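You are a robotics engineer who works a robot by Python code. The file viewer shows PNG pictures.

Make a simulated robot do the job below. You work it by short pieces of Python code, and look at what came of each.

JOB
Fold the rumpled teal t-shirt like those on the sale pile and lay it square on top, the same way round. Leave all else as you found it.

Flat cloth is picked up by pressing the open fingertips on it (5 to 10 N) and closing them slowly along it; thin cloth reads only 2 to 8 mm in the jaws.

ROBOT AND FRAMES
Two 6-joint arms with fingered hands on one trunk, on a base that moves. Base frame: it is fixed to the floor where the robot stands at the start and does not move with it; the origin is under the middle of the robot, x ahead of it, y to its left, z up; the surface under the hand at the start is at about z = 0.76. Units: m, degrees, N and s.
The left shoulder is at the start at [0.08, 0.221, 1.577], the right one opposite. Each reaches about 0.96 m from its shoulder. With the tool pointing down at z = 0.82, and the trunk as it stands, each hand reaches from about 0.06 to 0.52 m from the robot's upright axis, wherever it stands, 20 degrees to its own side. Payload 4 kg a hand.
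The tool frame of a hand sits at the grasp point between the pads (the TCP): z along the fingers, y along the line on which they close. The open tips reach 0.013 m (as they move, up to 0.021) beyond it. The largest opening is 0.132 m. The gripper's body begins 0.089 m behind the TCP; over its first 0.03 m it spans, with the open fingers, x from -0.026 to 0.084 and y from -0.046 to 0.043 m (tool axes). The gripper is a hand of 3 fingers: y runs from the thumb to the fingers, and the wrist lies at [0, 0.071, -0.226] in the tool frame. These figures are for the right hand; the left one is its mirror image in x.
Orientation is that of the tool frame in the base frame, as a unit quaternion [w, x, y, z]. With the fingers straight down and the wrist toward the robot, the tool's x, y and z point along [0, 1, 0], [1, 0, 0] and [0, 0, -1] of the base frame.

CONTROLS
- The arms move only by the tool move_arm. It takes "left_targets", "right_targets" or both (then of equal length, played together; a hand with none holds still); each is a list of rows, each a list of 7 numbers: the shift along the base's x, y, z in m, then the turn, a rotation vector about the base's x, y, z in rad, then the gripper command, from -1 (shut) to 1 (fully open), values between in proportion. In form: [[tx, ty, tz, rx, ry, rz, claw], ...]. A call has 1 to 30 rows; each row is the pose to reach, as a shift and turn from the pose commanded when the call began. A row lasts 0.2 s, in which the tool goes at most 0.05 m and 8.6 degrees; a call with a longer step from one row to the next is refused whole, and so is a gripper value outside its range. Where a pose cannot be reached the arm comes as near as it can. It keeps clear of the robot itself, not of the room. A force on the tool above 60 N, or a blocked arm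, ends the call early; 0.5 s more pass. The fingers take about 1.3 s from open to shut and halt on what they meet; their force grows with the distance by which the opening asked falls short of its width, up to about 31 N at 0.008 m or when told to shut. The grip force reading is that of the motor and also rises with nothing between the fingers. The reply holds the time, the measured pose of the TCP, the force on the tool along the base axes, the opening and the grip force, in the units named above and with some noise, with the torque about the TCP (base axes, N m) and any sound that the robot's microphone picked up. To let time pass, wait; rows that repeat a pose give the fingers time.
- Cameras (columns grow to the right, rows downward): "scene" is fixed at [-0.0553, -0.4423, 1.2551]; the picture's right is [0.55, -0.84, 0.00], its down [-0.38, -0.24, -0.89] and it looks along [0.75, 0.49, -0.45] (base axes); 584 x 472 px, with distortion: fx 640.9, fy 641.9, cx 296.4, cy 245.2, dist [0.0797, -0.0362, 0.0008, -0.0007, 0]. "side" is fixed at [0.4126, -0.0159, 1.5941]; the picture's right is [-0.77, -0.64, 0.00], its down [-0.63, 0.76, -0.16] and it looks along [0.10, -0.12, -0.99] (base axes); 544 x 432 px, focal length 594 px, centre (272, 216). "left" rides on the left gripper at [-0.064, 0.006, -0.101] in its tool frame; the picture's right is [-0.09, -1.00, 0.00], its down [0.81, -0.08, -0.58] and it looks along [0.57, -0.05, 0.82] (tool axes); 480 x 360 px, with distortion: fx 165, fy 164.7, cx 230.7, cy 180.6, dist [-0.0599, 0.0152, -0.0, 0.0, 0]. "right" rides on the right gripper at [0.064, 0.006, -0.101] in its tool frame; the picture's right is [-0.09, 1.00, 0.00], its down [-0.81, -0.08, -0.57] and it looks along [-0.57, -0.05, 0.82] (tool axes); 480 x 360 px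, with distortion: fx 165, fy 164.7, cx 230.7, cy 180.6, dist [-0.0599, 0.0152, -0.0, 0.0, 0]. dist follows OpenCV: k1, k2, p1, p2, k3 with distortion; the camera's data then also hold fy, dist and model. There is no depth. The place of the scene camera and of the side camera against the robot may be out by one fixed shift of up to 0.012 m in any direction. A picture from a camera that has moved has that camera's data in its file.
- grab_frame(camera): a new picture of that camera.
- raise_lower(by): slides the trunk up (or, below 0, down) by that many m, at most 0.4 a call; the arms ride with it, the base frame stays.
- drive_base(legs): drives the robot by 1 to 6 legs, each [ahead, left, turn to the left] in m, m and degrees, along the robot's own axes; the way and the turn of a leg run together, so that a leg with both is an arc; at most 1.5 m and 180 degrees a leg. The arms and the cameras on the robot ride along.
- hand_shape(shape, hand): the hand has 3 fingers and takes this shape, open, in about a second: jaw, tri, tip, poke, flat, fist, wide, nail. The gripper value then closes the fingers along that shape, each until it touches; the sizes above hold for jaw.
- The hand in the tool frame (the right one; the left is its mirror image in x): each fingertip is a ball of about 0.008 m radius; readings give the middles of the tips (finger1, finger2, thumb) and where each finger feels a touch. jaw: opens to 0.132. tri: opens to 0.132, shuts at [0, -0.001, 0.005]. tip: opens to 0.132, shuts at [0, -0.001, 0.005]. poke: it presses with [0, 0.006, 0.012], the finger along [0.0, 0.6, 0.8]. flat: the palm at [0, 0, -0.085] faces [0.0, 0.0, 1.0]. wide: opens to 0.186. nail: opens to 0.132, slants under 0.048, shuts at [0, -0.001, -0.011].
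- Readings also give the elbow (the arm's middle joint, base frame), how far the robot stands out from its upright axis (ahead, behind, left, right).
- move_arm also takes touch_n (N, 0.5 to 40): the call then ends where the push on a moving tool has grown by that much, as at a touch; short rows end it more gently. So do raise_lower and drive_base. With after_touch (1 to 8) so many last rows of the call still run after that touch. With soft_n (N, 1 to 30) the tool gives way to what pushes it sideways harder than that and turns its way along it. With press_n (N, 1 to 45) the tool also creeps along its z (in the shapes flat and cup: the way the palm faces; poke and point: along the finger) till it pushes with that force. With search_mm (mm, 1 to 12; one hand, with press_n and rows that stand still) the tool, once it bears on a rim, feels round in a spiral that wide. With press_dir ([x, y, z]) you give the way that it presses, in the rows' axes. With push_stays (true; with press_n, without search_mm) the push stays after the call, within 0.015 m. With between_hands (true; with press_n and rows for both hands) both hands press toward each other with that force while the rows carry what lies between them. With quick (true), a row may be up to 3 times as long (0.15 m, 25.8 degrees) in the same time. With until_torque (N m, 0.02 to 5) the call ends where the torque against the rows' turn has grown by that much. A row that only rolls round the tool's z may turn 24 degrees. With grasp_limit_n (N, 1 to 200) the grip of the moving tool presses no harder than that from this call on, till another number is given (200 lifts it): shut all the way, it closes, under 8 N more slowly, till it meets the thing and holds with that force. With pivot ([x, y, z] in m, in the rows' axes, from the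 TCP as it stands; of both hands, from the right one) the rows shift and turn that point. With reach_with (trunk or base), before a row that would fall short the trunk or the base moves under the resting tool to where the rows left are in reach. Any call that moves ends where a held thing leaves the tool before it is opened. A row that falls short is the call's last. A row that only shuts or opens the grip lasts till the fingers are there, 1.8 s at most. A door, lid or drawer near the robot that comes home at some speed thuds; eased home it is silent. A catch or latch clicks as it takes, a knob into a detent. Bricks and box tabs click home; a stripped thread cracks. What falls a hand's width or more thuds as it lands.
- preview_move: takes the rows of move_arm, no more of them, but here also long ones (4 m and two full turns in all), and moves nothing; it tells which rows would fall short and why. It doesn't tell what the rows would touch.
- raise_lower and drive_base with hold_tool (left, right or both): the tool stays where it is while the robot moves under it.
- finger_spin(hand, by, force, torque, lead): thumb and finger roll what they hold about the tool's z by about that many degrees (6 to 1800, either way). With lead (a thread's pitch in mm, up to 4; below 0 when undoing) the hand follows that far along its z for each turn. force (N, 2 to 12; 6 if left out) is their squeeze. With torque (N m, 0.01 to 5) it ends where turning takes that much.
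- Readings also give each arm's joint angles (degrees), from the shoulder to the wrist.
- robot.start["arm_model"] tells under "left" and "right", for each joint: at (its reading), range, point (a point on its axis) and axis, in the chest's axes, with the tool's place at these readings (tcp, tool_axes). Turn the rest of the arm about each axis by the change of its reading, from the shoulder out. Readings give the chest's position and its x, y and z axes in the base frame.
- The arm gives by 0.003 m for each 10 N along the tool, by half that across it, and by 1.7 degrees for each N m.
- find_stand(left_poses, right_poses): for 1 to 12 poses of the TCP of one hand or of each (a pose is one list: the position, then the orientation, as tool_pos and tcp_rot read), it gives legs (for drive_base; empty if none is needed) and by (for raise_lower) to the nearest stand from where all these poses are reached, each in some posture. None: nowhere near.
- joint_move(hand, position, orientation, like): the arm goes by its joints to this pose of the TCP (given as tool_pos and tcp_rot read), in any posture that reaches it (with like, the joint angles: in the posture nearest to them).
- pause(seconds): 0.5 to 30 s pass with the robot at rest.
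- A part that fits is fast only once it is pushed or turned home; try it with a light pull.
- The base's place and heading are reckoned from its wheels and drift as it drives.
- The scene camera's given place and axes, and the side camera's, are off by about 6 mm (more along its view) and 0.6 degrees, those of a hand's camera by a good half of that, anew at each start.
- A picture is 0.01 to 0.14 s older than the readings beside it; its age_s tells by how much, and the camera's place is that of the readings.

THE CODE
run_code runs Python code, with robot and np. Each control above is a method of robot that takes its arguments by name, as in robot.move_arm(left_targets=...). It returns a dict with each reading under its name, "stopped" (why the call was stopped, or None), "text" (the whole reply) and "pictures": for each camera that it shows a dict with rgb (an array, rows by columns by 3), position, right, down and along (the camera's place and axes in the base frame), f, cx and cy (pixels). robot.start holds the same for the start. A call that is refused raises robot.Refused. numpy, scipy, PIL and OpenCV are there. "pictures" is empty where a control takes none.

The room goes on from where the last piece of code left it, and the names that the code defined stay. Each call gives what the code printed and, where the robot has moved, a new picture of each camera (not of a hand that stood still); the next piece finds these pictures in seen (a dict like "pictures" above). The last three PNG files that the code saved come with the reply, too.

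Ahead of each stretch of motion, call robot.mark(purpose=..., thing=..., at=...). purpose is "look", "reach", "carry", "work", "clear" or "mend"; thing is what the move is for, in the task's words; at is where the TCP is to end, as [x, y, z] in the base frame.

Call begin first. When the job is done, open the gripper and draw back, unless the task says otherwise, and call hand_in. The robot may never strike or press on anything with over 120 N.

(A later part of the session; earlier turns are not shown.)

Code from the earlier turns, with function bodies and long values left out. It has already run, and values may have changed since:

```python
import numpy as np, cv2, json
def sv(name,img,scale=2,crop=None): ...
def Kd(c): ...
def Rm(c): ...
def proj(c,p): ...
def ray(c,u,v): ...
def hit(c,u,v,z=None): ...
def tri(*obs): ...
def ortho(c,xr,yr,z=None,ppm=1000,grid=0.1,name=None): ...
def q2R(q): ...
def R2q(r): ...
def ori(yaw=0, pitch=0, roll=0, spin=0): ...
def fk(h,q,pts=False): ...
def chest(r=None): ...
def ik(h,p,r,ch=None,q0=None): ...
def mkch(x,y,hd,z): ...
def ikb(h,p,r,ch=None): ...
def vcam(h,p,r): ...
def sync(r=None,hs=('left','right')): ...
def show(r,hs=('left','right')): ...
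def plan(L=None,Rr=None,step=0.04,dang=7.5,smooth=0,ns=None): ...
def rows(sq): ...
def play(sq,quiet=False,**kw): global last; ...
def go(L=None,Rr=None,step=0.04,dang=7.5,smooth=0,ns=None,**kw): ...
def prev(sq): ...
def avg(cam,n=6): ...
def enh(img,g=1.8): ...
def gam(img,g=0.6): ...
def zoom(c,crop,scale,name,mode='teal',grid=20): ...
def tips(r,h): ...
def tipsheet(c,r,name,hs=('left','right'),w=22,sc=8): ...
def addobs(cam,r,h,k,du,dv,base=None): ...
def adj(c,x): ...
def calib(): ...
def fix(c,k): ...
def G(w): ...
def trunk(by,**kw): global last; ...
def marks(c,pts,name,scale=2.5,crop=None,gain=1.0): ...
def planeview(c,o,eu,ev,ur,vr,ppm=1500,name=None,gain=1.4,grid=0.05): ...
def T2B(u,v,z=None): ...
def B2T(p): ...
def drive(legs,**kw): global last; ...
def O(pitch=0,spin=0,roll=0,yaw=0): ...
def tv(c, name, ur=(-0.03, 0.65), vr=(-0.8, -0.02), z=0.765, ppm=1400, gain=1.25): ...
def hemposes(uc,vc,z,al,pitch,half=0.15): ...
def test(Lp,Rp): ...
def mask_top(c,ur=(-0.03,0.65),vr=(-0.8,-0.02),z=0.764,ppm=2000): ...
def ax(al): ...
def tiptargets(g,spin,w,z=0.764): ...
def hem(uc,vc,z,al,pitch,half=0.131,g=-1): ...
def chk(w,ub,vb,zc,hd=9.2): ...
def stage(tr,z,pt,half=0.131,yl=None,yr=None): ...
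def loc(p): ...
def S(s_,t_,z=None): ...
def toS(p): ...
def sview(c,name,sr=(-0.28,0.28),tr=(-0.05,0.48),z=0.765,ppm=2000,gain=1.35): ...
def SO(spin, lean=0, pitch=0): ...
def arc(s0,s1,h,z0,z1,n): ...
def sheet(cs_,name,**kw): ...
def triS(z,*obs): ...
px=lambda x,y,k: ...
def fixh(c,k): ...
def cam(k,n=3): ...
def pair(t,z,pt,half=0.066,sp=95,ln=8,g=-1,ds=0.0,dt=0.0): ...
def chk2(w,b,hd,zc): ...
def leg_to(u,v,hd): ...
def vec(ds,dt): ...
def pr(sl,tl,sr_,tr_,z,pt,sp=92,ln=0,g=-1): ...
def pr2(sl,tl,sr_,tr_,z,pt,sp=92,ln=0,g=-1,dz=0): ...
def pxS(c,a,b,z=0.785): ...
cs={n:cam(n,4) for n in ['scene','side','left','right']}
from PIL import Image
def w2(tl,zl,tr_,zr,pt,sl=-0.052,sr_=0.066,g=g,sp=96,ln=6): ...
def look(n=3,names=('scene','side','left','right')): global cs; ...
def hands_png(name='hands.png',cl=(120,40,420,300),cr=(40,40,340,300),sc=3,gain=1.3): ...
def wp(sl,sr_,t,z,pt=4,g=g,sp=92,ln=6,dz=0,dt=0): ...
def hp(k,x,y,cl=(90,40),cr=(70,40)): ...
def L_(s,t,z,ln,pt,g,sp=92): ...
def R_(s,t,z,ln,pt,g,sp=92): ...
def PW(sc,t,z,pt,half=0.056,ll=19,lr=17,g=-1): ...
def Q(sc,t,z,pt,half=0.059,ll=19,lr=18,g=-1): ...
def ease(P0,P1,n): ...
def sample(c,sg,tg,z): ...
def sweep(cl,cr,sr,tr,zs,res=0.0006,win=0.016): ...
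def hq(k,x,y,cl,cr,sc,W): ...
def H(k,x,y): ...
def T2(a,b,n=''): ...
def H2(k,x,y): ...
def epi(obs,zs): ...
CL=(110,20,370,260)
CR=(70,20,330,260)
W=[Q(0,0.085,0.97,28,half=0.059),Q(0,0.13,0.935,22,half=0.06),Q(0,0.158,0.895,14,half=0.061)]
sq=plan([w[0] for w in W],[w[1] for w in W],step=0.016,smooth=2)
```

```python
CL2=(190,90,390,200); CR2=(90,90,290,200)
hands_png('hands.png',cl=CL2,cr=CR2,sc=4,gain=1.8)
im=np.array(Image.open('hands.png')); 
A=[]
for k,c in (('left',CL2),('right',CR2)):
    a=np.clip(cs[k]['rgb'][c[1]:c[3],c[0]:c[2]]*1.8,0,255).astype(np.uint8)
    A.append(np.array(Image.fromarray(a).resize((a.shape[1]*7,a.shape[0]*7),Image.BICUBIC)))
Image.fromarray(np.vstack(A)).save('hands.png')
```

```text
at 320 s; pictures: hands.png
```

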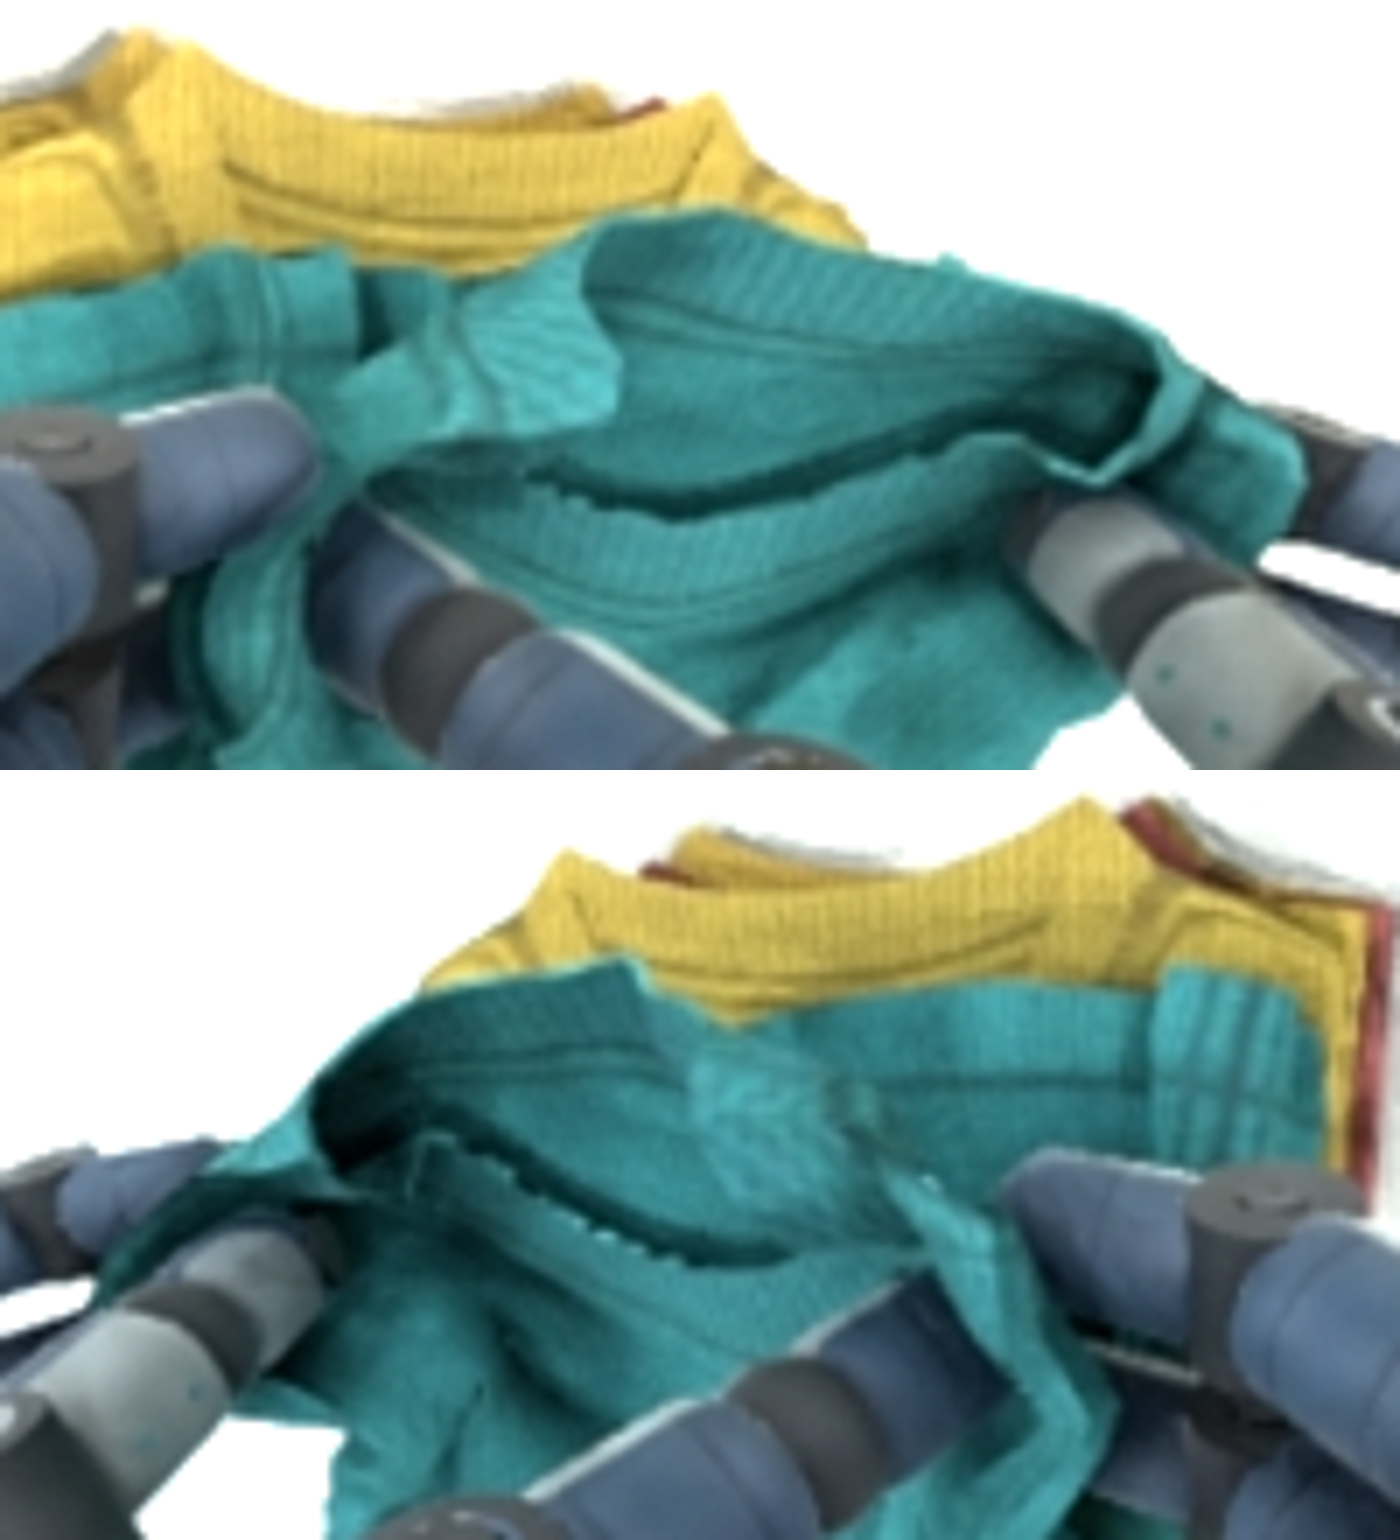

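```python
def V(k,x,y,sc=7,H_=770):
    if k=='left': return (cs[k],CL2[0]+(x+.5)/sc-.5,CL2[1]+(y+.5)/sc-.5)
    return (cs[k],CR2[0]+(x+.5)/sc-.5,CR2[1]+(y-H_+.5)/sc-.5)
def T3(a,b,n=''):
    p,e=tri(V('left',*a),V('right',*b)); print(n,toS(p).round(4),p[2],e); return p
T3((185,40),(568,850),'pile neck L'); T3((715,95),(1085,797),'pile neck R')
T3((615,385),(345,1168),'teal neck L'); T3((1100,480),(700,1130),'teal neck R'); T3((730,208),(470,990),'back collar');T3((680,520),(690,1265),'front collar mid')
T3((1165,340),(690,1090),'neck R back')
T3((945,258),(1170,965),'hem R')
# fold edge: silhouettes
for z in (0.825,0.835,0.845,0.855):
    print(z,[toS(hit(cs[k],u,v,z)).round(3) for k,u,v in (('left',181,284),('left',210,277),('right',272,275),('right',255,272))])
```

```text
pile neck L [-0.0474  0.2197] 0.8138 [0.0002, 0.0002]
pile neck R [0.0498 0.2194] 0.8144 [0.0008, 0.0008]
teal neck L [-0.0239  0.1797] 0.8973 [0.0023, 0.0023]
teal neck R [0.0358 0.1783] 0.9098 [0.0054, 0.0054]
back collar [-0.0064  0.1987] 0.8894 [0.0012, 0.0012]
front collar mid [0.0077 0.1592] 0.8728 [0.0004, 0.0004]
neck R back [0.0379 0.1885] 0.912 [0.0007, 0.0007]
hem R [0.0705 0.195 ] 0.8524 [0.0008, 0.0008]
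0.825 [array([-0.101, -0.028]), array([-0.058, -0.031]), array([ 0.092, -0.026]), array([ 0.066, -0.029])]
0.835 [array([-0.101, -0.015]), array([-0.06 , -0.017]), array([ 0.092, -0.014]), array([ 0.068, -0.016])]
0.845 [array([-0.1  , -0.002]), array([-0.062, -0.004]), array([ 0.093, -0.001]), array([ 0.07 , -0.004])]
0.855 [array([-0.1  ,  0.011]), array([-0.065,  0.01 ]), array([0.093, 0.011]), array([0.072, 0.009])]
at 320 s; pictures: none, as the robot has not moved
```

```python
W=[Q(0,0.175,0.882,9,half=0.064,ll=24,lr=24),Q(0,0.181,0.864,4,half=0.066,ll=28,lr=28)]
W=[((a[0]+[0,0,0.003],a[1],a[2]),b) for a,b in W]
sq=plan([w[0] for w in W],[w[1] for w in W],step=0.008,smooth=1)
prev(sq)
play(sq)
look(3,('left','right'))
CL=(130,50,410,320); CR=(60,50,340,320)
hands_png('hands.png',cl=CL,cr=CR,sc=3,gain=1.6)
sheet([cs['left'],cs['right']],'top.png',sr=(-0.16,0.16),tr=(-0.06,0.26),z=0.84,ppm=2500,gain=1.5)
```

```text
6 rows; every row is in reach
left fingertips at the last pose, as now bent (base frame): [[0.785, -0.63, 0.857], [0.761, -0.634, 0.854], [0.775, -0.642, 0.863]]
right fingertips at the last pose, as now bent (base frame): [[0.81, -0.767, 0.86], [0.786, -0.772, 0.859], [0.796, -0.758, 0.868]]
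t 322.0 stopped: None
  left [0.7731, -0.634, 0.8628] F [0.3, -0.2, -0.1] w 0.0 gf 31.6 q [-13.6, 18.9, 0.0, 69.0, 67.9, -73.7, 91.0]
  right [0.7963, -0.765, 0.8667] F [0.5, 0.0, -0.9] w 0.0083 gf 31.4 q [16.8, 19.9, 0.0, 68.2, 67.2, -102.0, 79.8]
   ["left joints allow a turn about the tool's z of: [280.0, -60.0]", "right joints allow a turn about the tool's z of: [90.0, -20.0]"]
at 322 s; pictures: scene, right, left, side, hands.png, top.png
```

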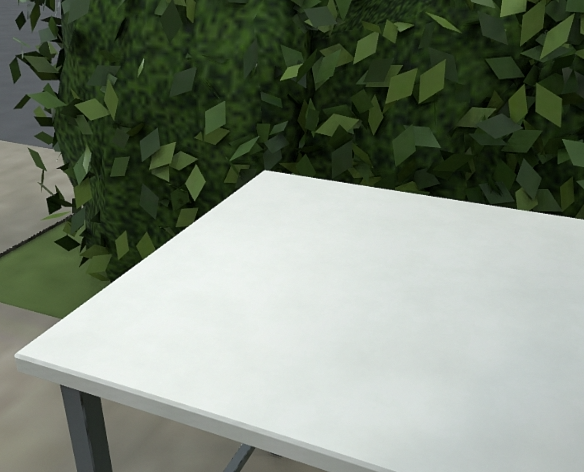

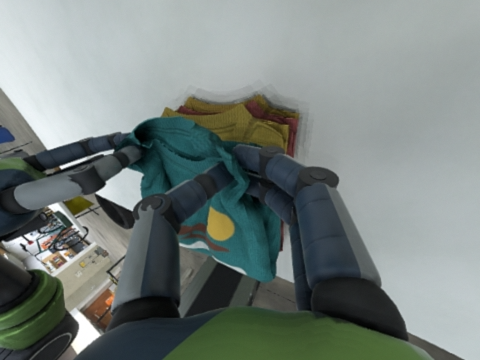

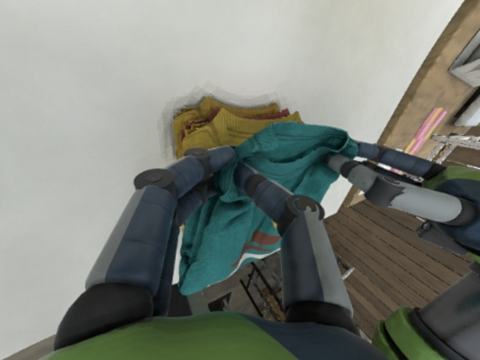

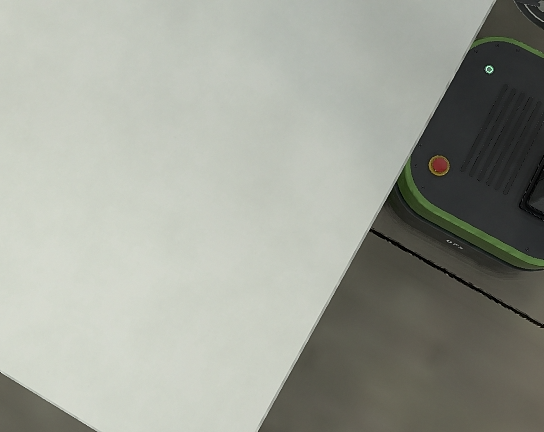

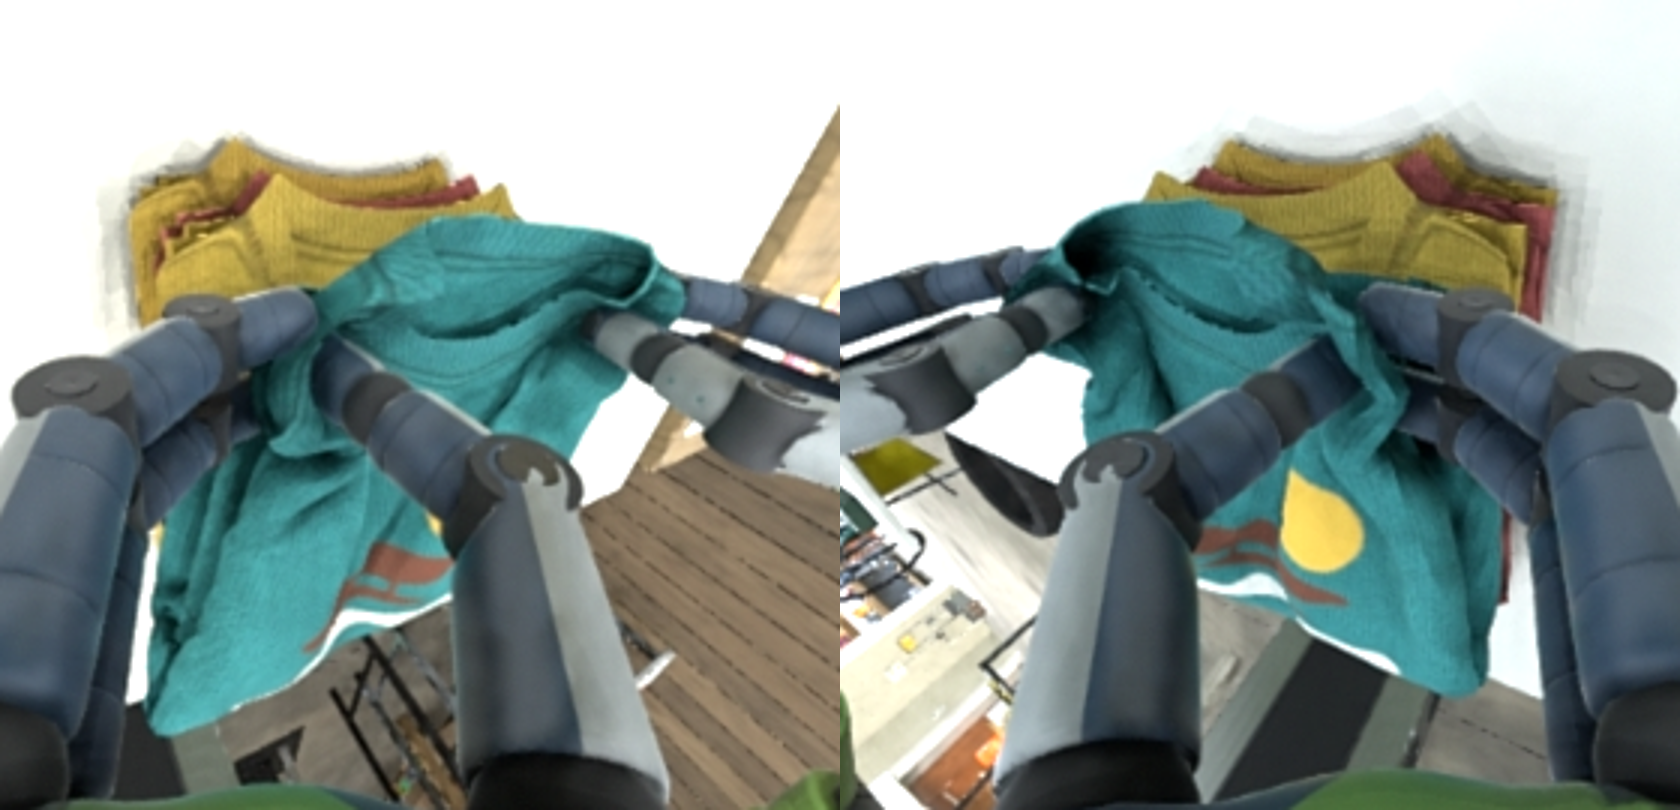

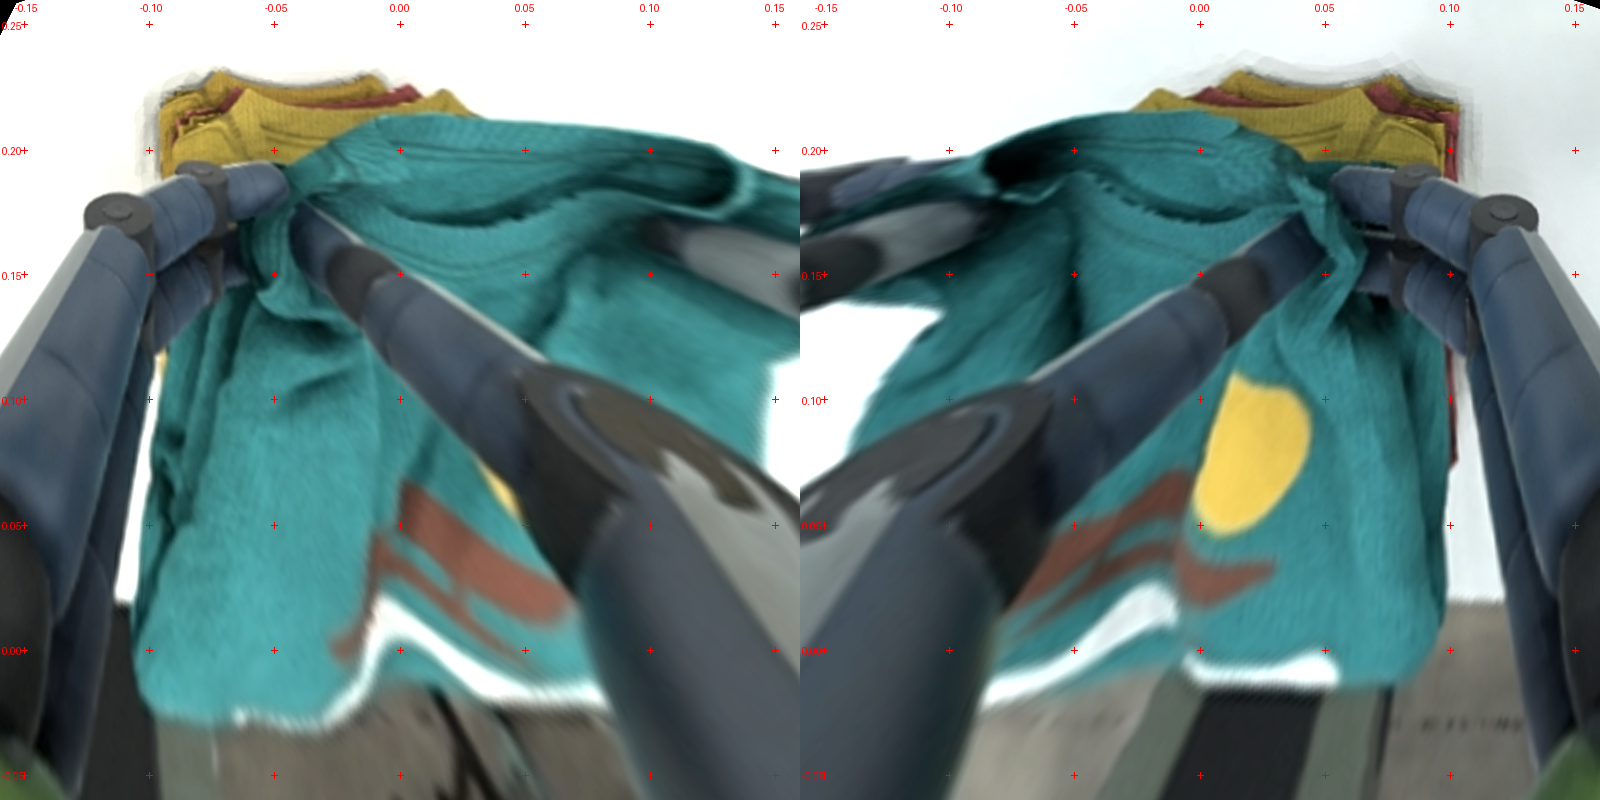

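```python
def H(k,x,y): return hq(k,x,y,CL,CR,3,840)
T2((276,172),(1158,172),'pile neck L'); T2((503,185),(1390,162),'pile neck R')
T2((435,220),(1075,235),'back collar L'); T2((650,245),(1240,215),'back collar R')
T2((470,338),(1220,333),'front collar')
T2((338,612),(1235,578),'?')
# stereo by plane sweep
def sweep(sr,tr,zs,ppm=1000,win=11):
    import cv2
    best=None; C=[]
    for z in zs:
        A=[]
        for k in ('left','right'):
            ss=np.arange(sr[0],sr[1],1/ppm); tt=np.arange(tr[1],tr[0],-1/ppm)
            o=S(0,0,z); e1=S(1,0,z)-o; e2=S(0,1,z)-o
            P=o+ss[None,:,None]*e1+tt[:,None,None]*e2
            uv=proj(cs[k],P.reshape(-1,3)).astype(np.float32)
            im=cv2.remap(cs[k]['rgb'].astype(np.float32),uv[:,0].reshape(len(tt),-1),uv[:,1].reshape(len(tt),-1),cv2.INTER_LINEAR)
            A.append(im)
        C.append(A)
    return C
CL2=(160,200,300,310); CR2=(160,190,300,300)
hands_png('hands.png',cl=CL2,cr=CR2,sc=6,gain=1.7)
```

```text
pile neck L [-0.048   0.2211] 0.8129 [0.0001, 0.0001]
pile neck R [0.0515 0.2204] 0.8123 [0.0006, 0.0006]
back collar L [-0.0304  0.2153] 0.8653 [0.004, 0.004]
back collar R [0.0462 0.2176] 0.8766 [0.0026, 0.0026]
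front collar [0.0077 0.1776] 0.8535 [0.0003, 0.0003]
? [-0.022   0.0443] 0.8549 [0.0028, 0.0028]
at 322 s; pictures: hands.png
```

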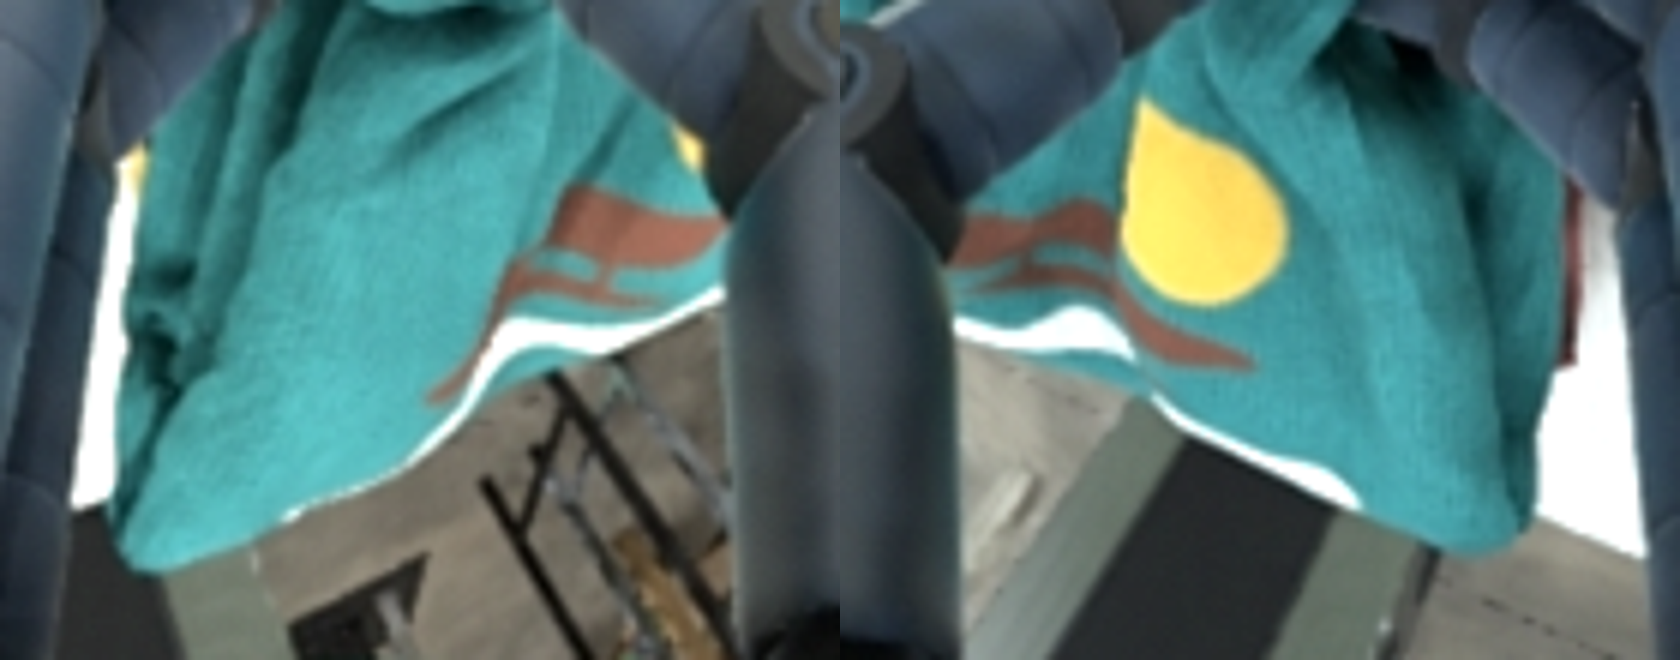

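```python
robot.mark(purpose="clear",thing="let go of the teal t-shirt's shoulders",at=list(map(float,S(0.09,0.17,0.92))))
g=G(0.038)
Lw=[L_(-0.066,0.181,0.860,28,4,-1),L_(-0.086,0.181,0.869,13,4,g),L_(-0.086,0.181,0.869,13,4,g),L_(-0.092,0.178,0.915,12,8,g)]
Rw=[R_(0.066,0.181,0.860,28,4,-1),R_(0.086,0.181,0.868,13,4,g),R_(0.086,0.181,0.868,13,4,g),R_(0.092,0.178,0.915,12,8,g)]
sq=plan(Lw,Rw,step=0.015,ns=[1,6,1,4])
prev(sq)
play(sq)
look(3,('left','right'))
hands_png('hands.png',cl=CL,cr=CR,sc=3,gain=1.6)
sheet([cs['left'],cs['right']],'top.png',sr=(-0.16,0.16),tr=(-0.06,0.26),z=0.845,ppm=2500,gain=1.5)
```

```text
12 rows; every row is in reach
left fingertips at the last pose, as now bent (base frame): [[0.777, -0.603, 0.908], [0.753, -0.607, 0.904], [0.767, -0.616, 0.91]]
right fingertips at the last pose, as now bent (base frame): [[0.812, -0.795, 0.912], [0.788, -0.798, 0.909], [0.797, -0.783, 0.916]]
t 325.0 stopped: None
  left [0.7644, -0.609, 0.9122] F [-0.4, 0.1, -0.2] w 0.0371 gf 0.0 q [-17.2, 16.6, 0.0, 86.8, 47.0, -79.2, 106.6]
  right [0.798, -0.7906, 0.9151] F [-0.3, -0.8, 0.3] w 0.0375 gf 0.1 q [14.5, 15.5, 0.0, 88.9, 54.5, -103.8, 88.1]
   ["left joints allow a turn about the tool's z of: [60.0, -50.0]", "right joints allow a turn about the tool's z of: [80.0, -20.0]"]
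at 325 s; pictures: scene, right, left, side, hands.png, top.png
```

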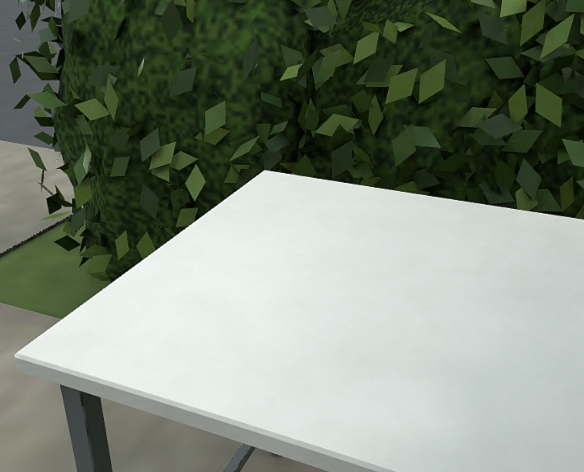

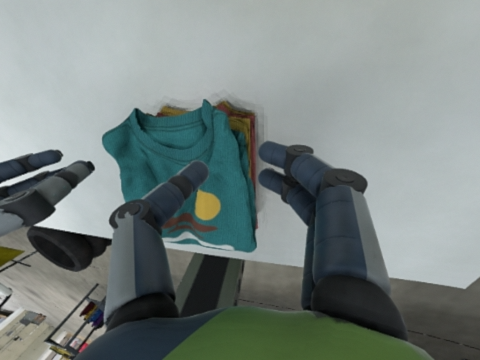

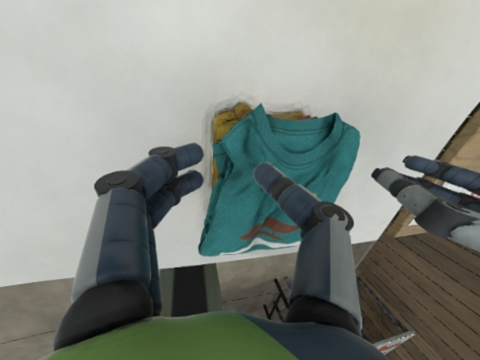

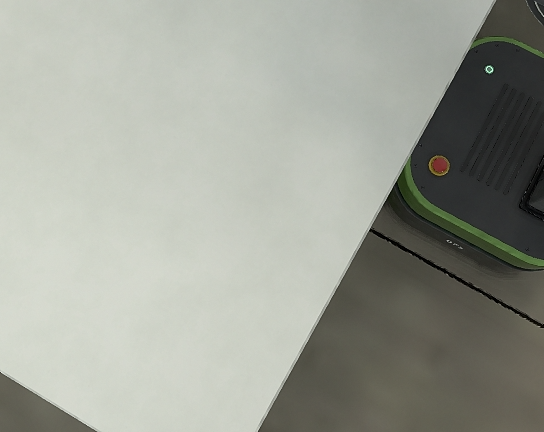

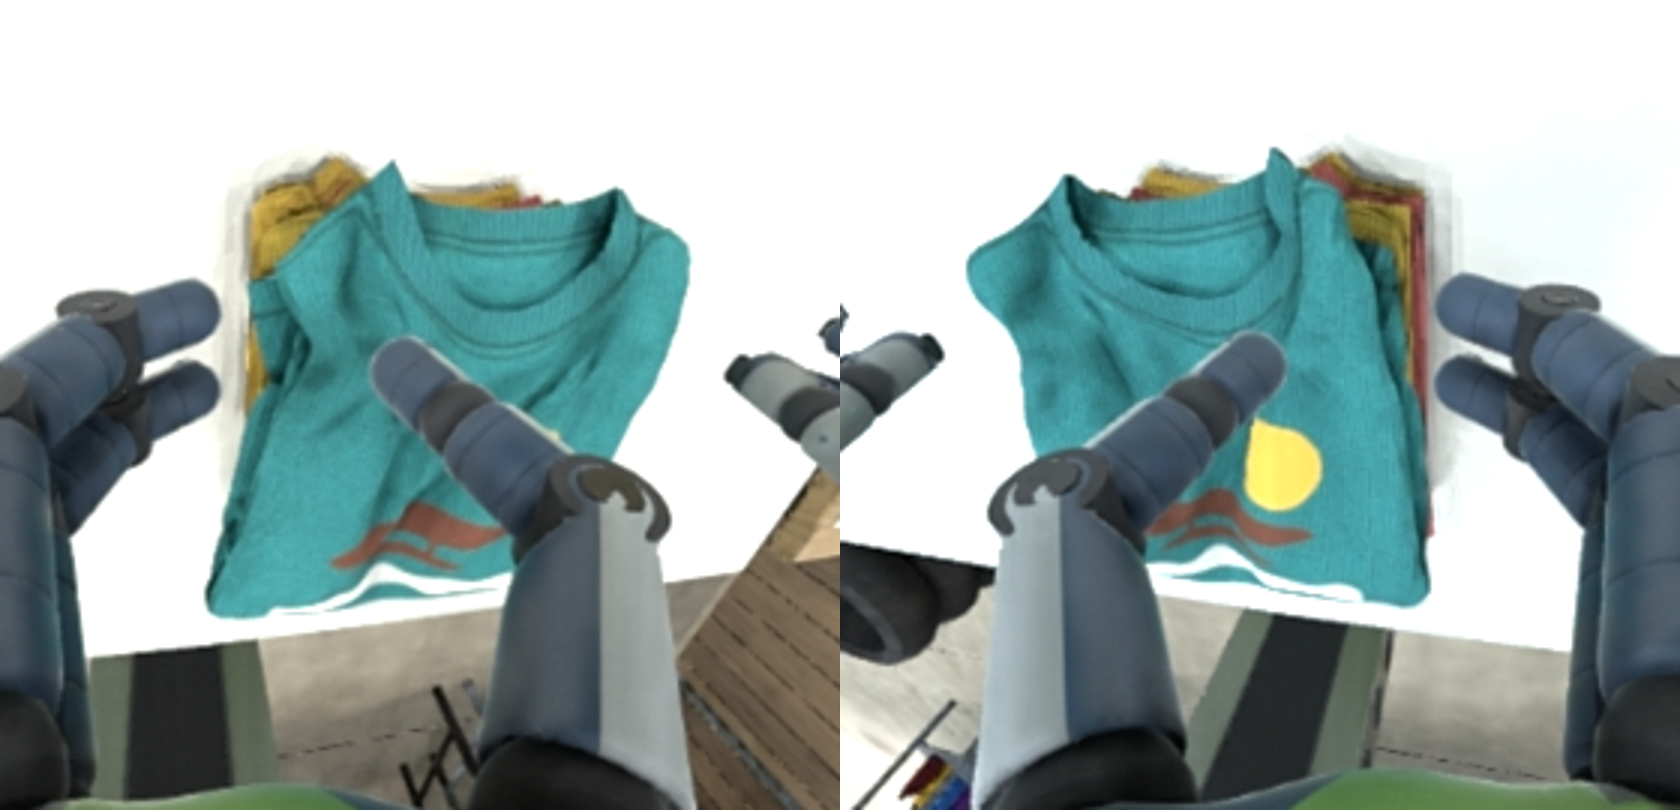

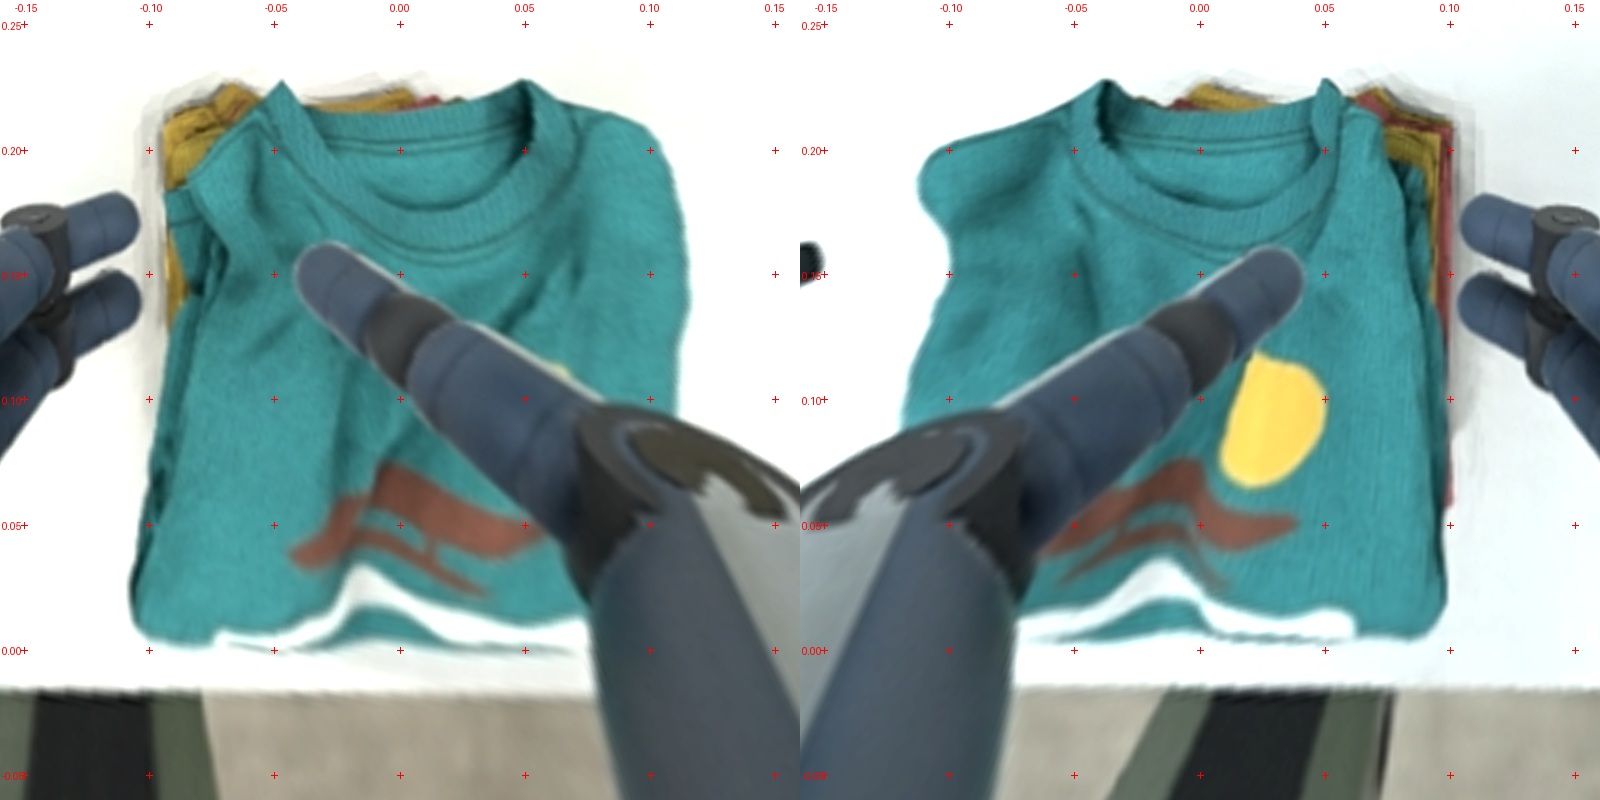

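```python
csB=dict(cs)
robot.mark(purpose="clear",thing="draw back from the folded teal t-shirt",at=list(map(float,S(0.12,0.02,0.97))))
Lw=[L_(-0.105,0.12,0.96,12,14,G(0.08)),L_(-0.12,0.02,0.97,12,18,1)]
Rw=[R_(0.105,0.12,0.96,12,14,G(0.08)),R_(0.12,0.02,0.97,12,18,1)]
sq=plan(Lw,Rw,step=0.028,smooth=1)
prev(sq)
```

```text
7 rows; every row is in reach
left fingertips at the last pose, as now bent (base frame): [[0.613, -0.583, 0.961], [0.591, -0.588, 0.954], [0.61, -0.638, 0.97]]
right fingertips at the last pose, as now bent (base frame): [[0.667, -0.87, 0.963], [0.644, -0.873, 0.956], [0.644, -0.819, 0.972]]
at 325 s; pictures: scene, side
```

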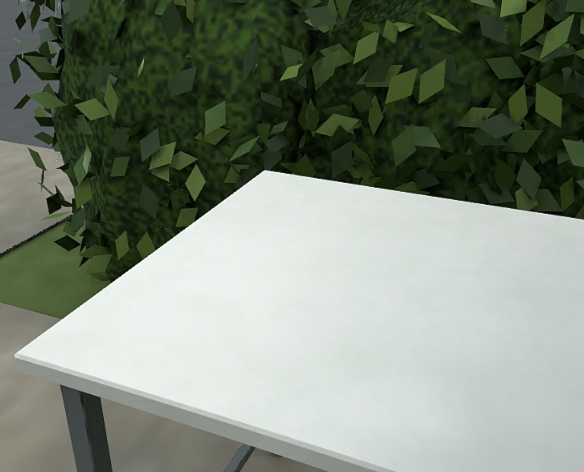

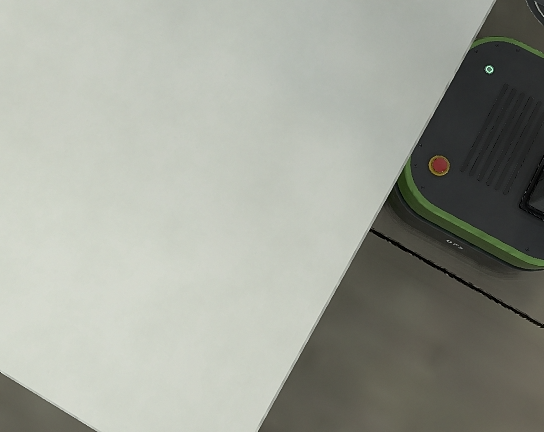

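```python
T2((393,160),(1068,175),'neck L'); T2((620,188),(1275,148),'neck R')
T2((274,265),(970,262),'sh corner L'); T2((688,250),(1338,198),'sh corner R')
T2((490,313),(1205,295),'front collar'); T2((418,503),(1218,490),'brown top'); T2((382,563),(1222,544),'white top')
T2((462,570),(1152,535),'brown stripe?')
import cv2
sr=(-0.13,0.13); tr=(-0.03,0.24); zs=np.arange(0.80,0.885,0.002)
C=sweep(sr,tr,zs,ppm=1000)
def nrm(a,w):
    a=a.mean(2); a=cv2.GaussianBlur(a,(0,0),1.0); m=cv2.GaussianBlur(a,(0,0),w); return a-m
sc=[]
for a,b in C:
    a=nrm(np.log(a+5),5); b=nrm(np.log(b+5),5)
    gb=lambda x: cv2.GaussianBlur(x,(0,0),6)
    sc.append(gb(a*b)/np.sqrt(gb(a*a)*gb(b*b)+1e-9))
sc=np.array(sc); Z=zs[sc.argmax(0)]; Cf=sc.max(0)
for t in np.arange(0.21,-0.001,-0.02):
    i=int(round((tr[1]-t)*1000))
    print('%.2f'%t,' '.join(('%3d'%round((Z[i,int((s-sr[0])*1000)]-0.8)*1000) if Cf[i,int((s-sr[0])*1000)]>0.6 else '  .') for s in np.arange(-0.09,0.091,0.015)))
```

```text
neck L [-0.0441  0.228 ] 0.8372 [0.0001, 0.0001]
neck R [0.0508 0.2286] 0.8452 [0.0001, 0.0001]
sh corner L [-0.0885  0.1966] 0.8597 [0.0035, 0.0035]
sh corner R [0.0762 0.2111] 0.8636 [0.0013, 0.0013]
front collar [0.009  0.1751] 0.842 [0.0015, 0.0015]
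brown top [-0.0056  0.0777] 0.8484 [0.0006, 0.0006]
white top [-0.0155  0.0355] 0.8452 [0.0012, 0.0012]
brown stripe? [-0.0108  0.0876] 0.8962 [0.0036, 0.0036]
0.21   .   .   .   .  50   .  46  38   .   .   .   .  40
0.19  58  76   .  52  52  48  44  44  46  46   .   .   .
0.17   .   .  38   .   .   .  44  46   .   .   .   .   .
0.15   .   .   .   .   .   .   .   .   .  58   .   .   .
0.13  58  14   .   .   .   .   .   .   .  64   .   .  54
0.11  60   .   .   .   .   .   .  34   .   .   .   .   .
0.09   .   .   .   .   .   .   .   .   .  46   .   .   .
0.07   .   .   .   .   .  54   .   .   .   .   .   .   .
0.05   .   .   .   .  48  48   .  54   0   .   .   .  66
0.03  20   .   .   .  54  82  44  48  50   .   .  56   .
0.01   .   .   .  60  58  56  46  62  66  60   .   .   .
at 325 s; pictures: none, as the robot has not moved
```

```python
play(sq)
look(4,('left','right'))
CL=(150,10,400,210); CR=(60,10,310,210)
hands_png('hands.png',cl=CL,cr=CR,sc=4,gain=1.45)
sheet([cs['left'],cs['right']],'top.png',sr=(-0.16,0.16),tr=(-0.06,0.26),z=0.845,ppm=2500,gain=1.4)
for k in ('left','right'): print(toS(cs[k]['position']),cs[k]['position'][2])
```

```text
t 327.0 stopped: None
  left [0.6072, -0.6098, 0.9686] F [-0.4, -0.6, -0.2] w 0.1319 gf 0.0 q [-22.7, -9.8, 0.0, 125.8, 41.2, -78.6, 111.6]
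  right [0.6481, -0.8479, 0.969] F [-0.2, -0.6, 0.5] w 0.1294 gf 0.1 q [28.5, -8.3, 0.0, 124.8, 61.3, -115.1, 83.9]
   ["left joints allow a turn about the tool's z of: [50.0, -50.0]", "right joints allow a turn about the tool's z of: [80.0, 0.0]"]
[-0.14511542  0.05590397] 1.0807810299999998
[0.14837444 0.05183671] 1.0828230200000002
at 327 s; pictures: scene, right, left, side, hands.png, top.png
```

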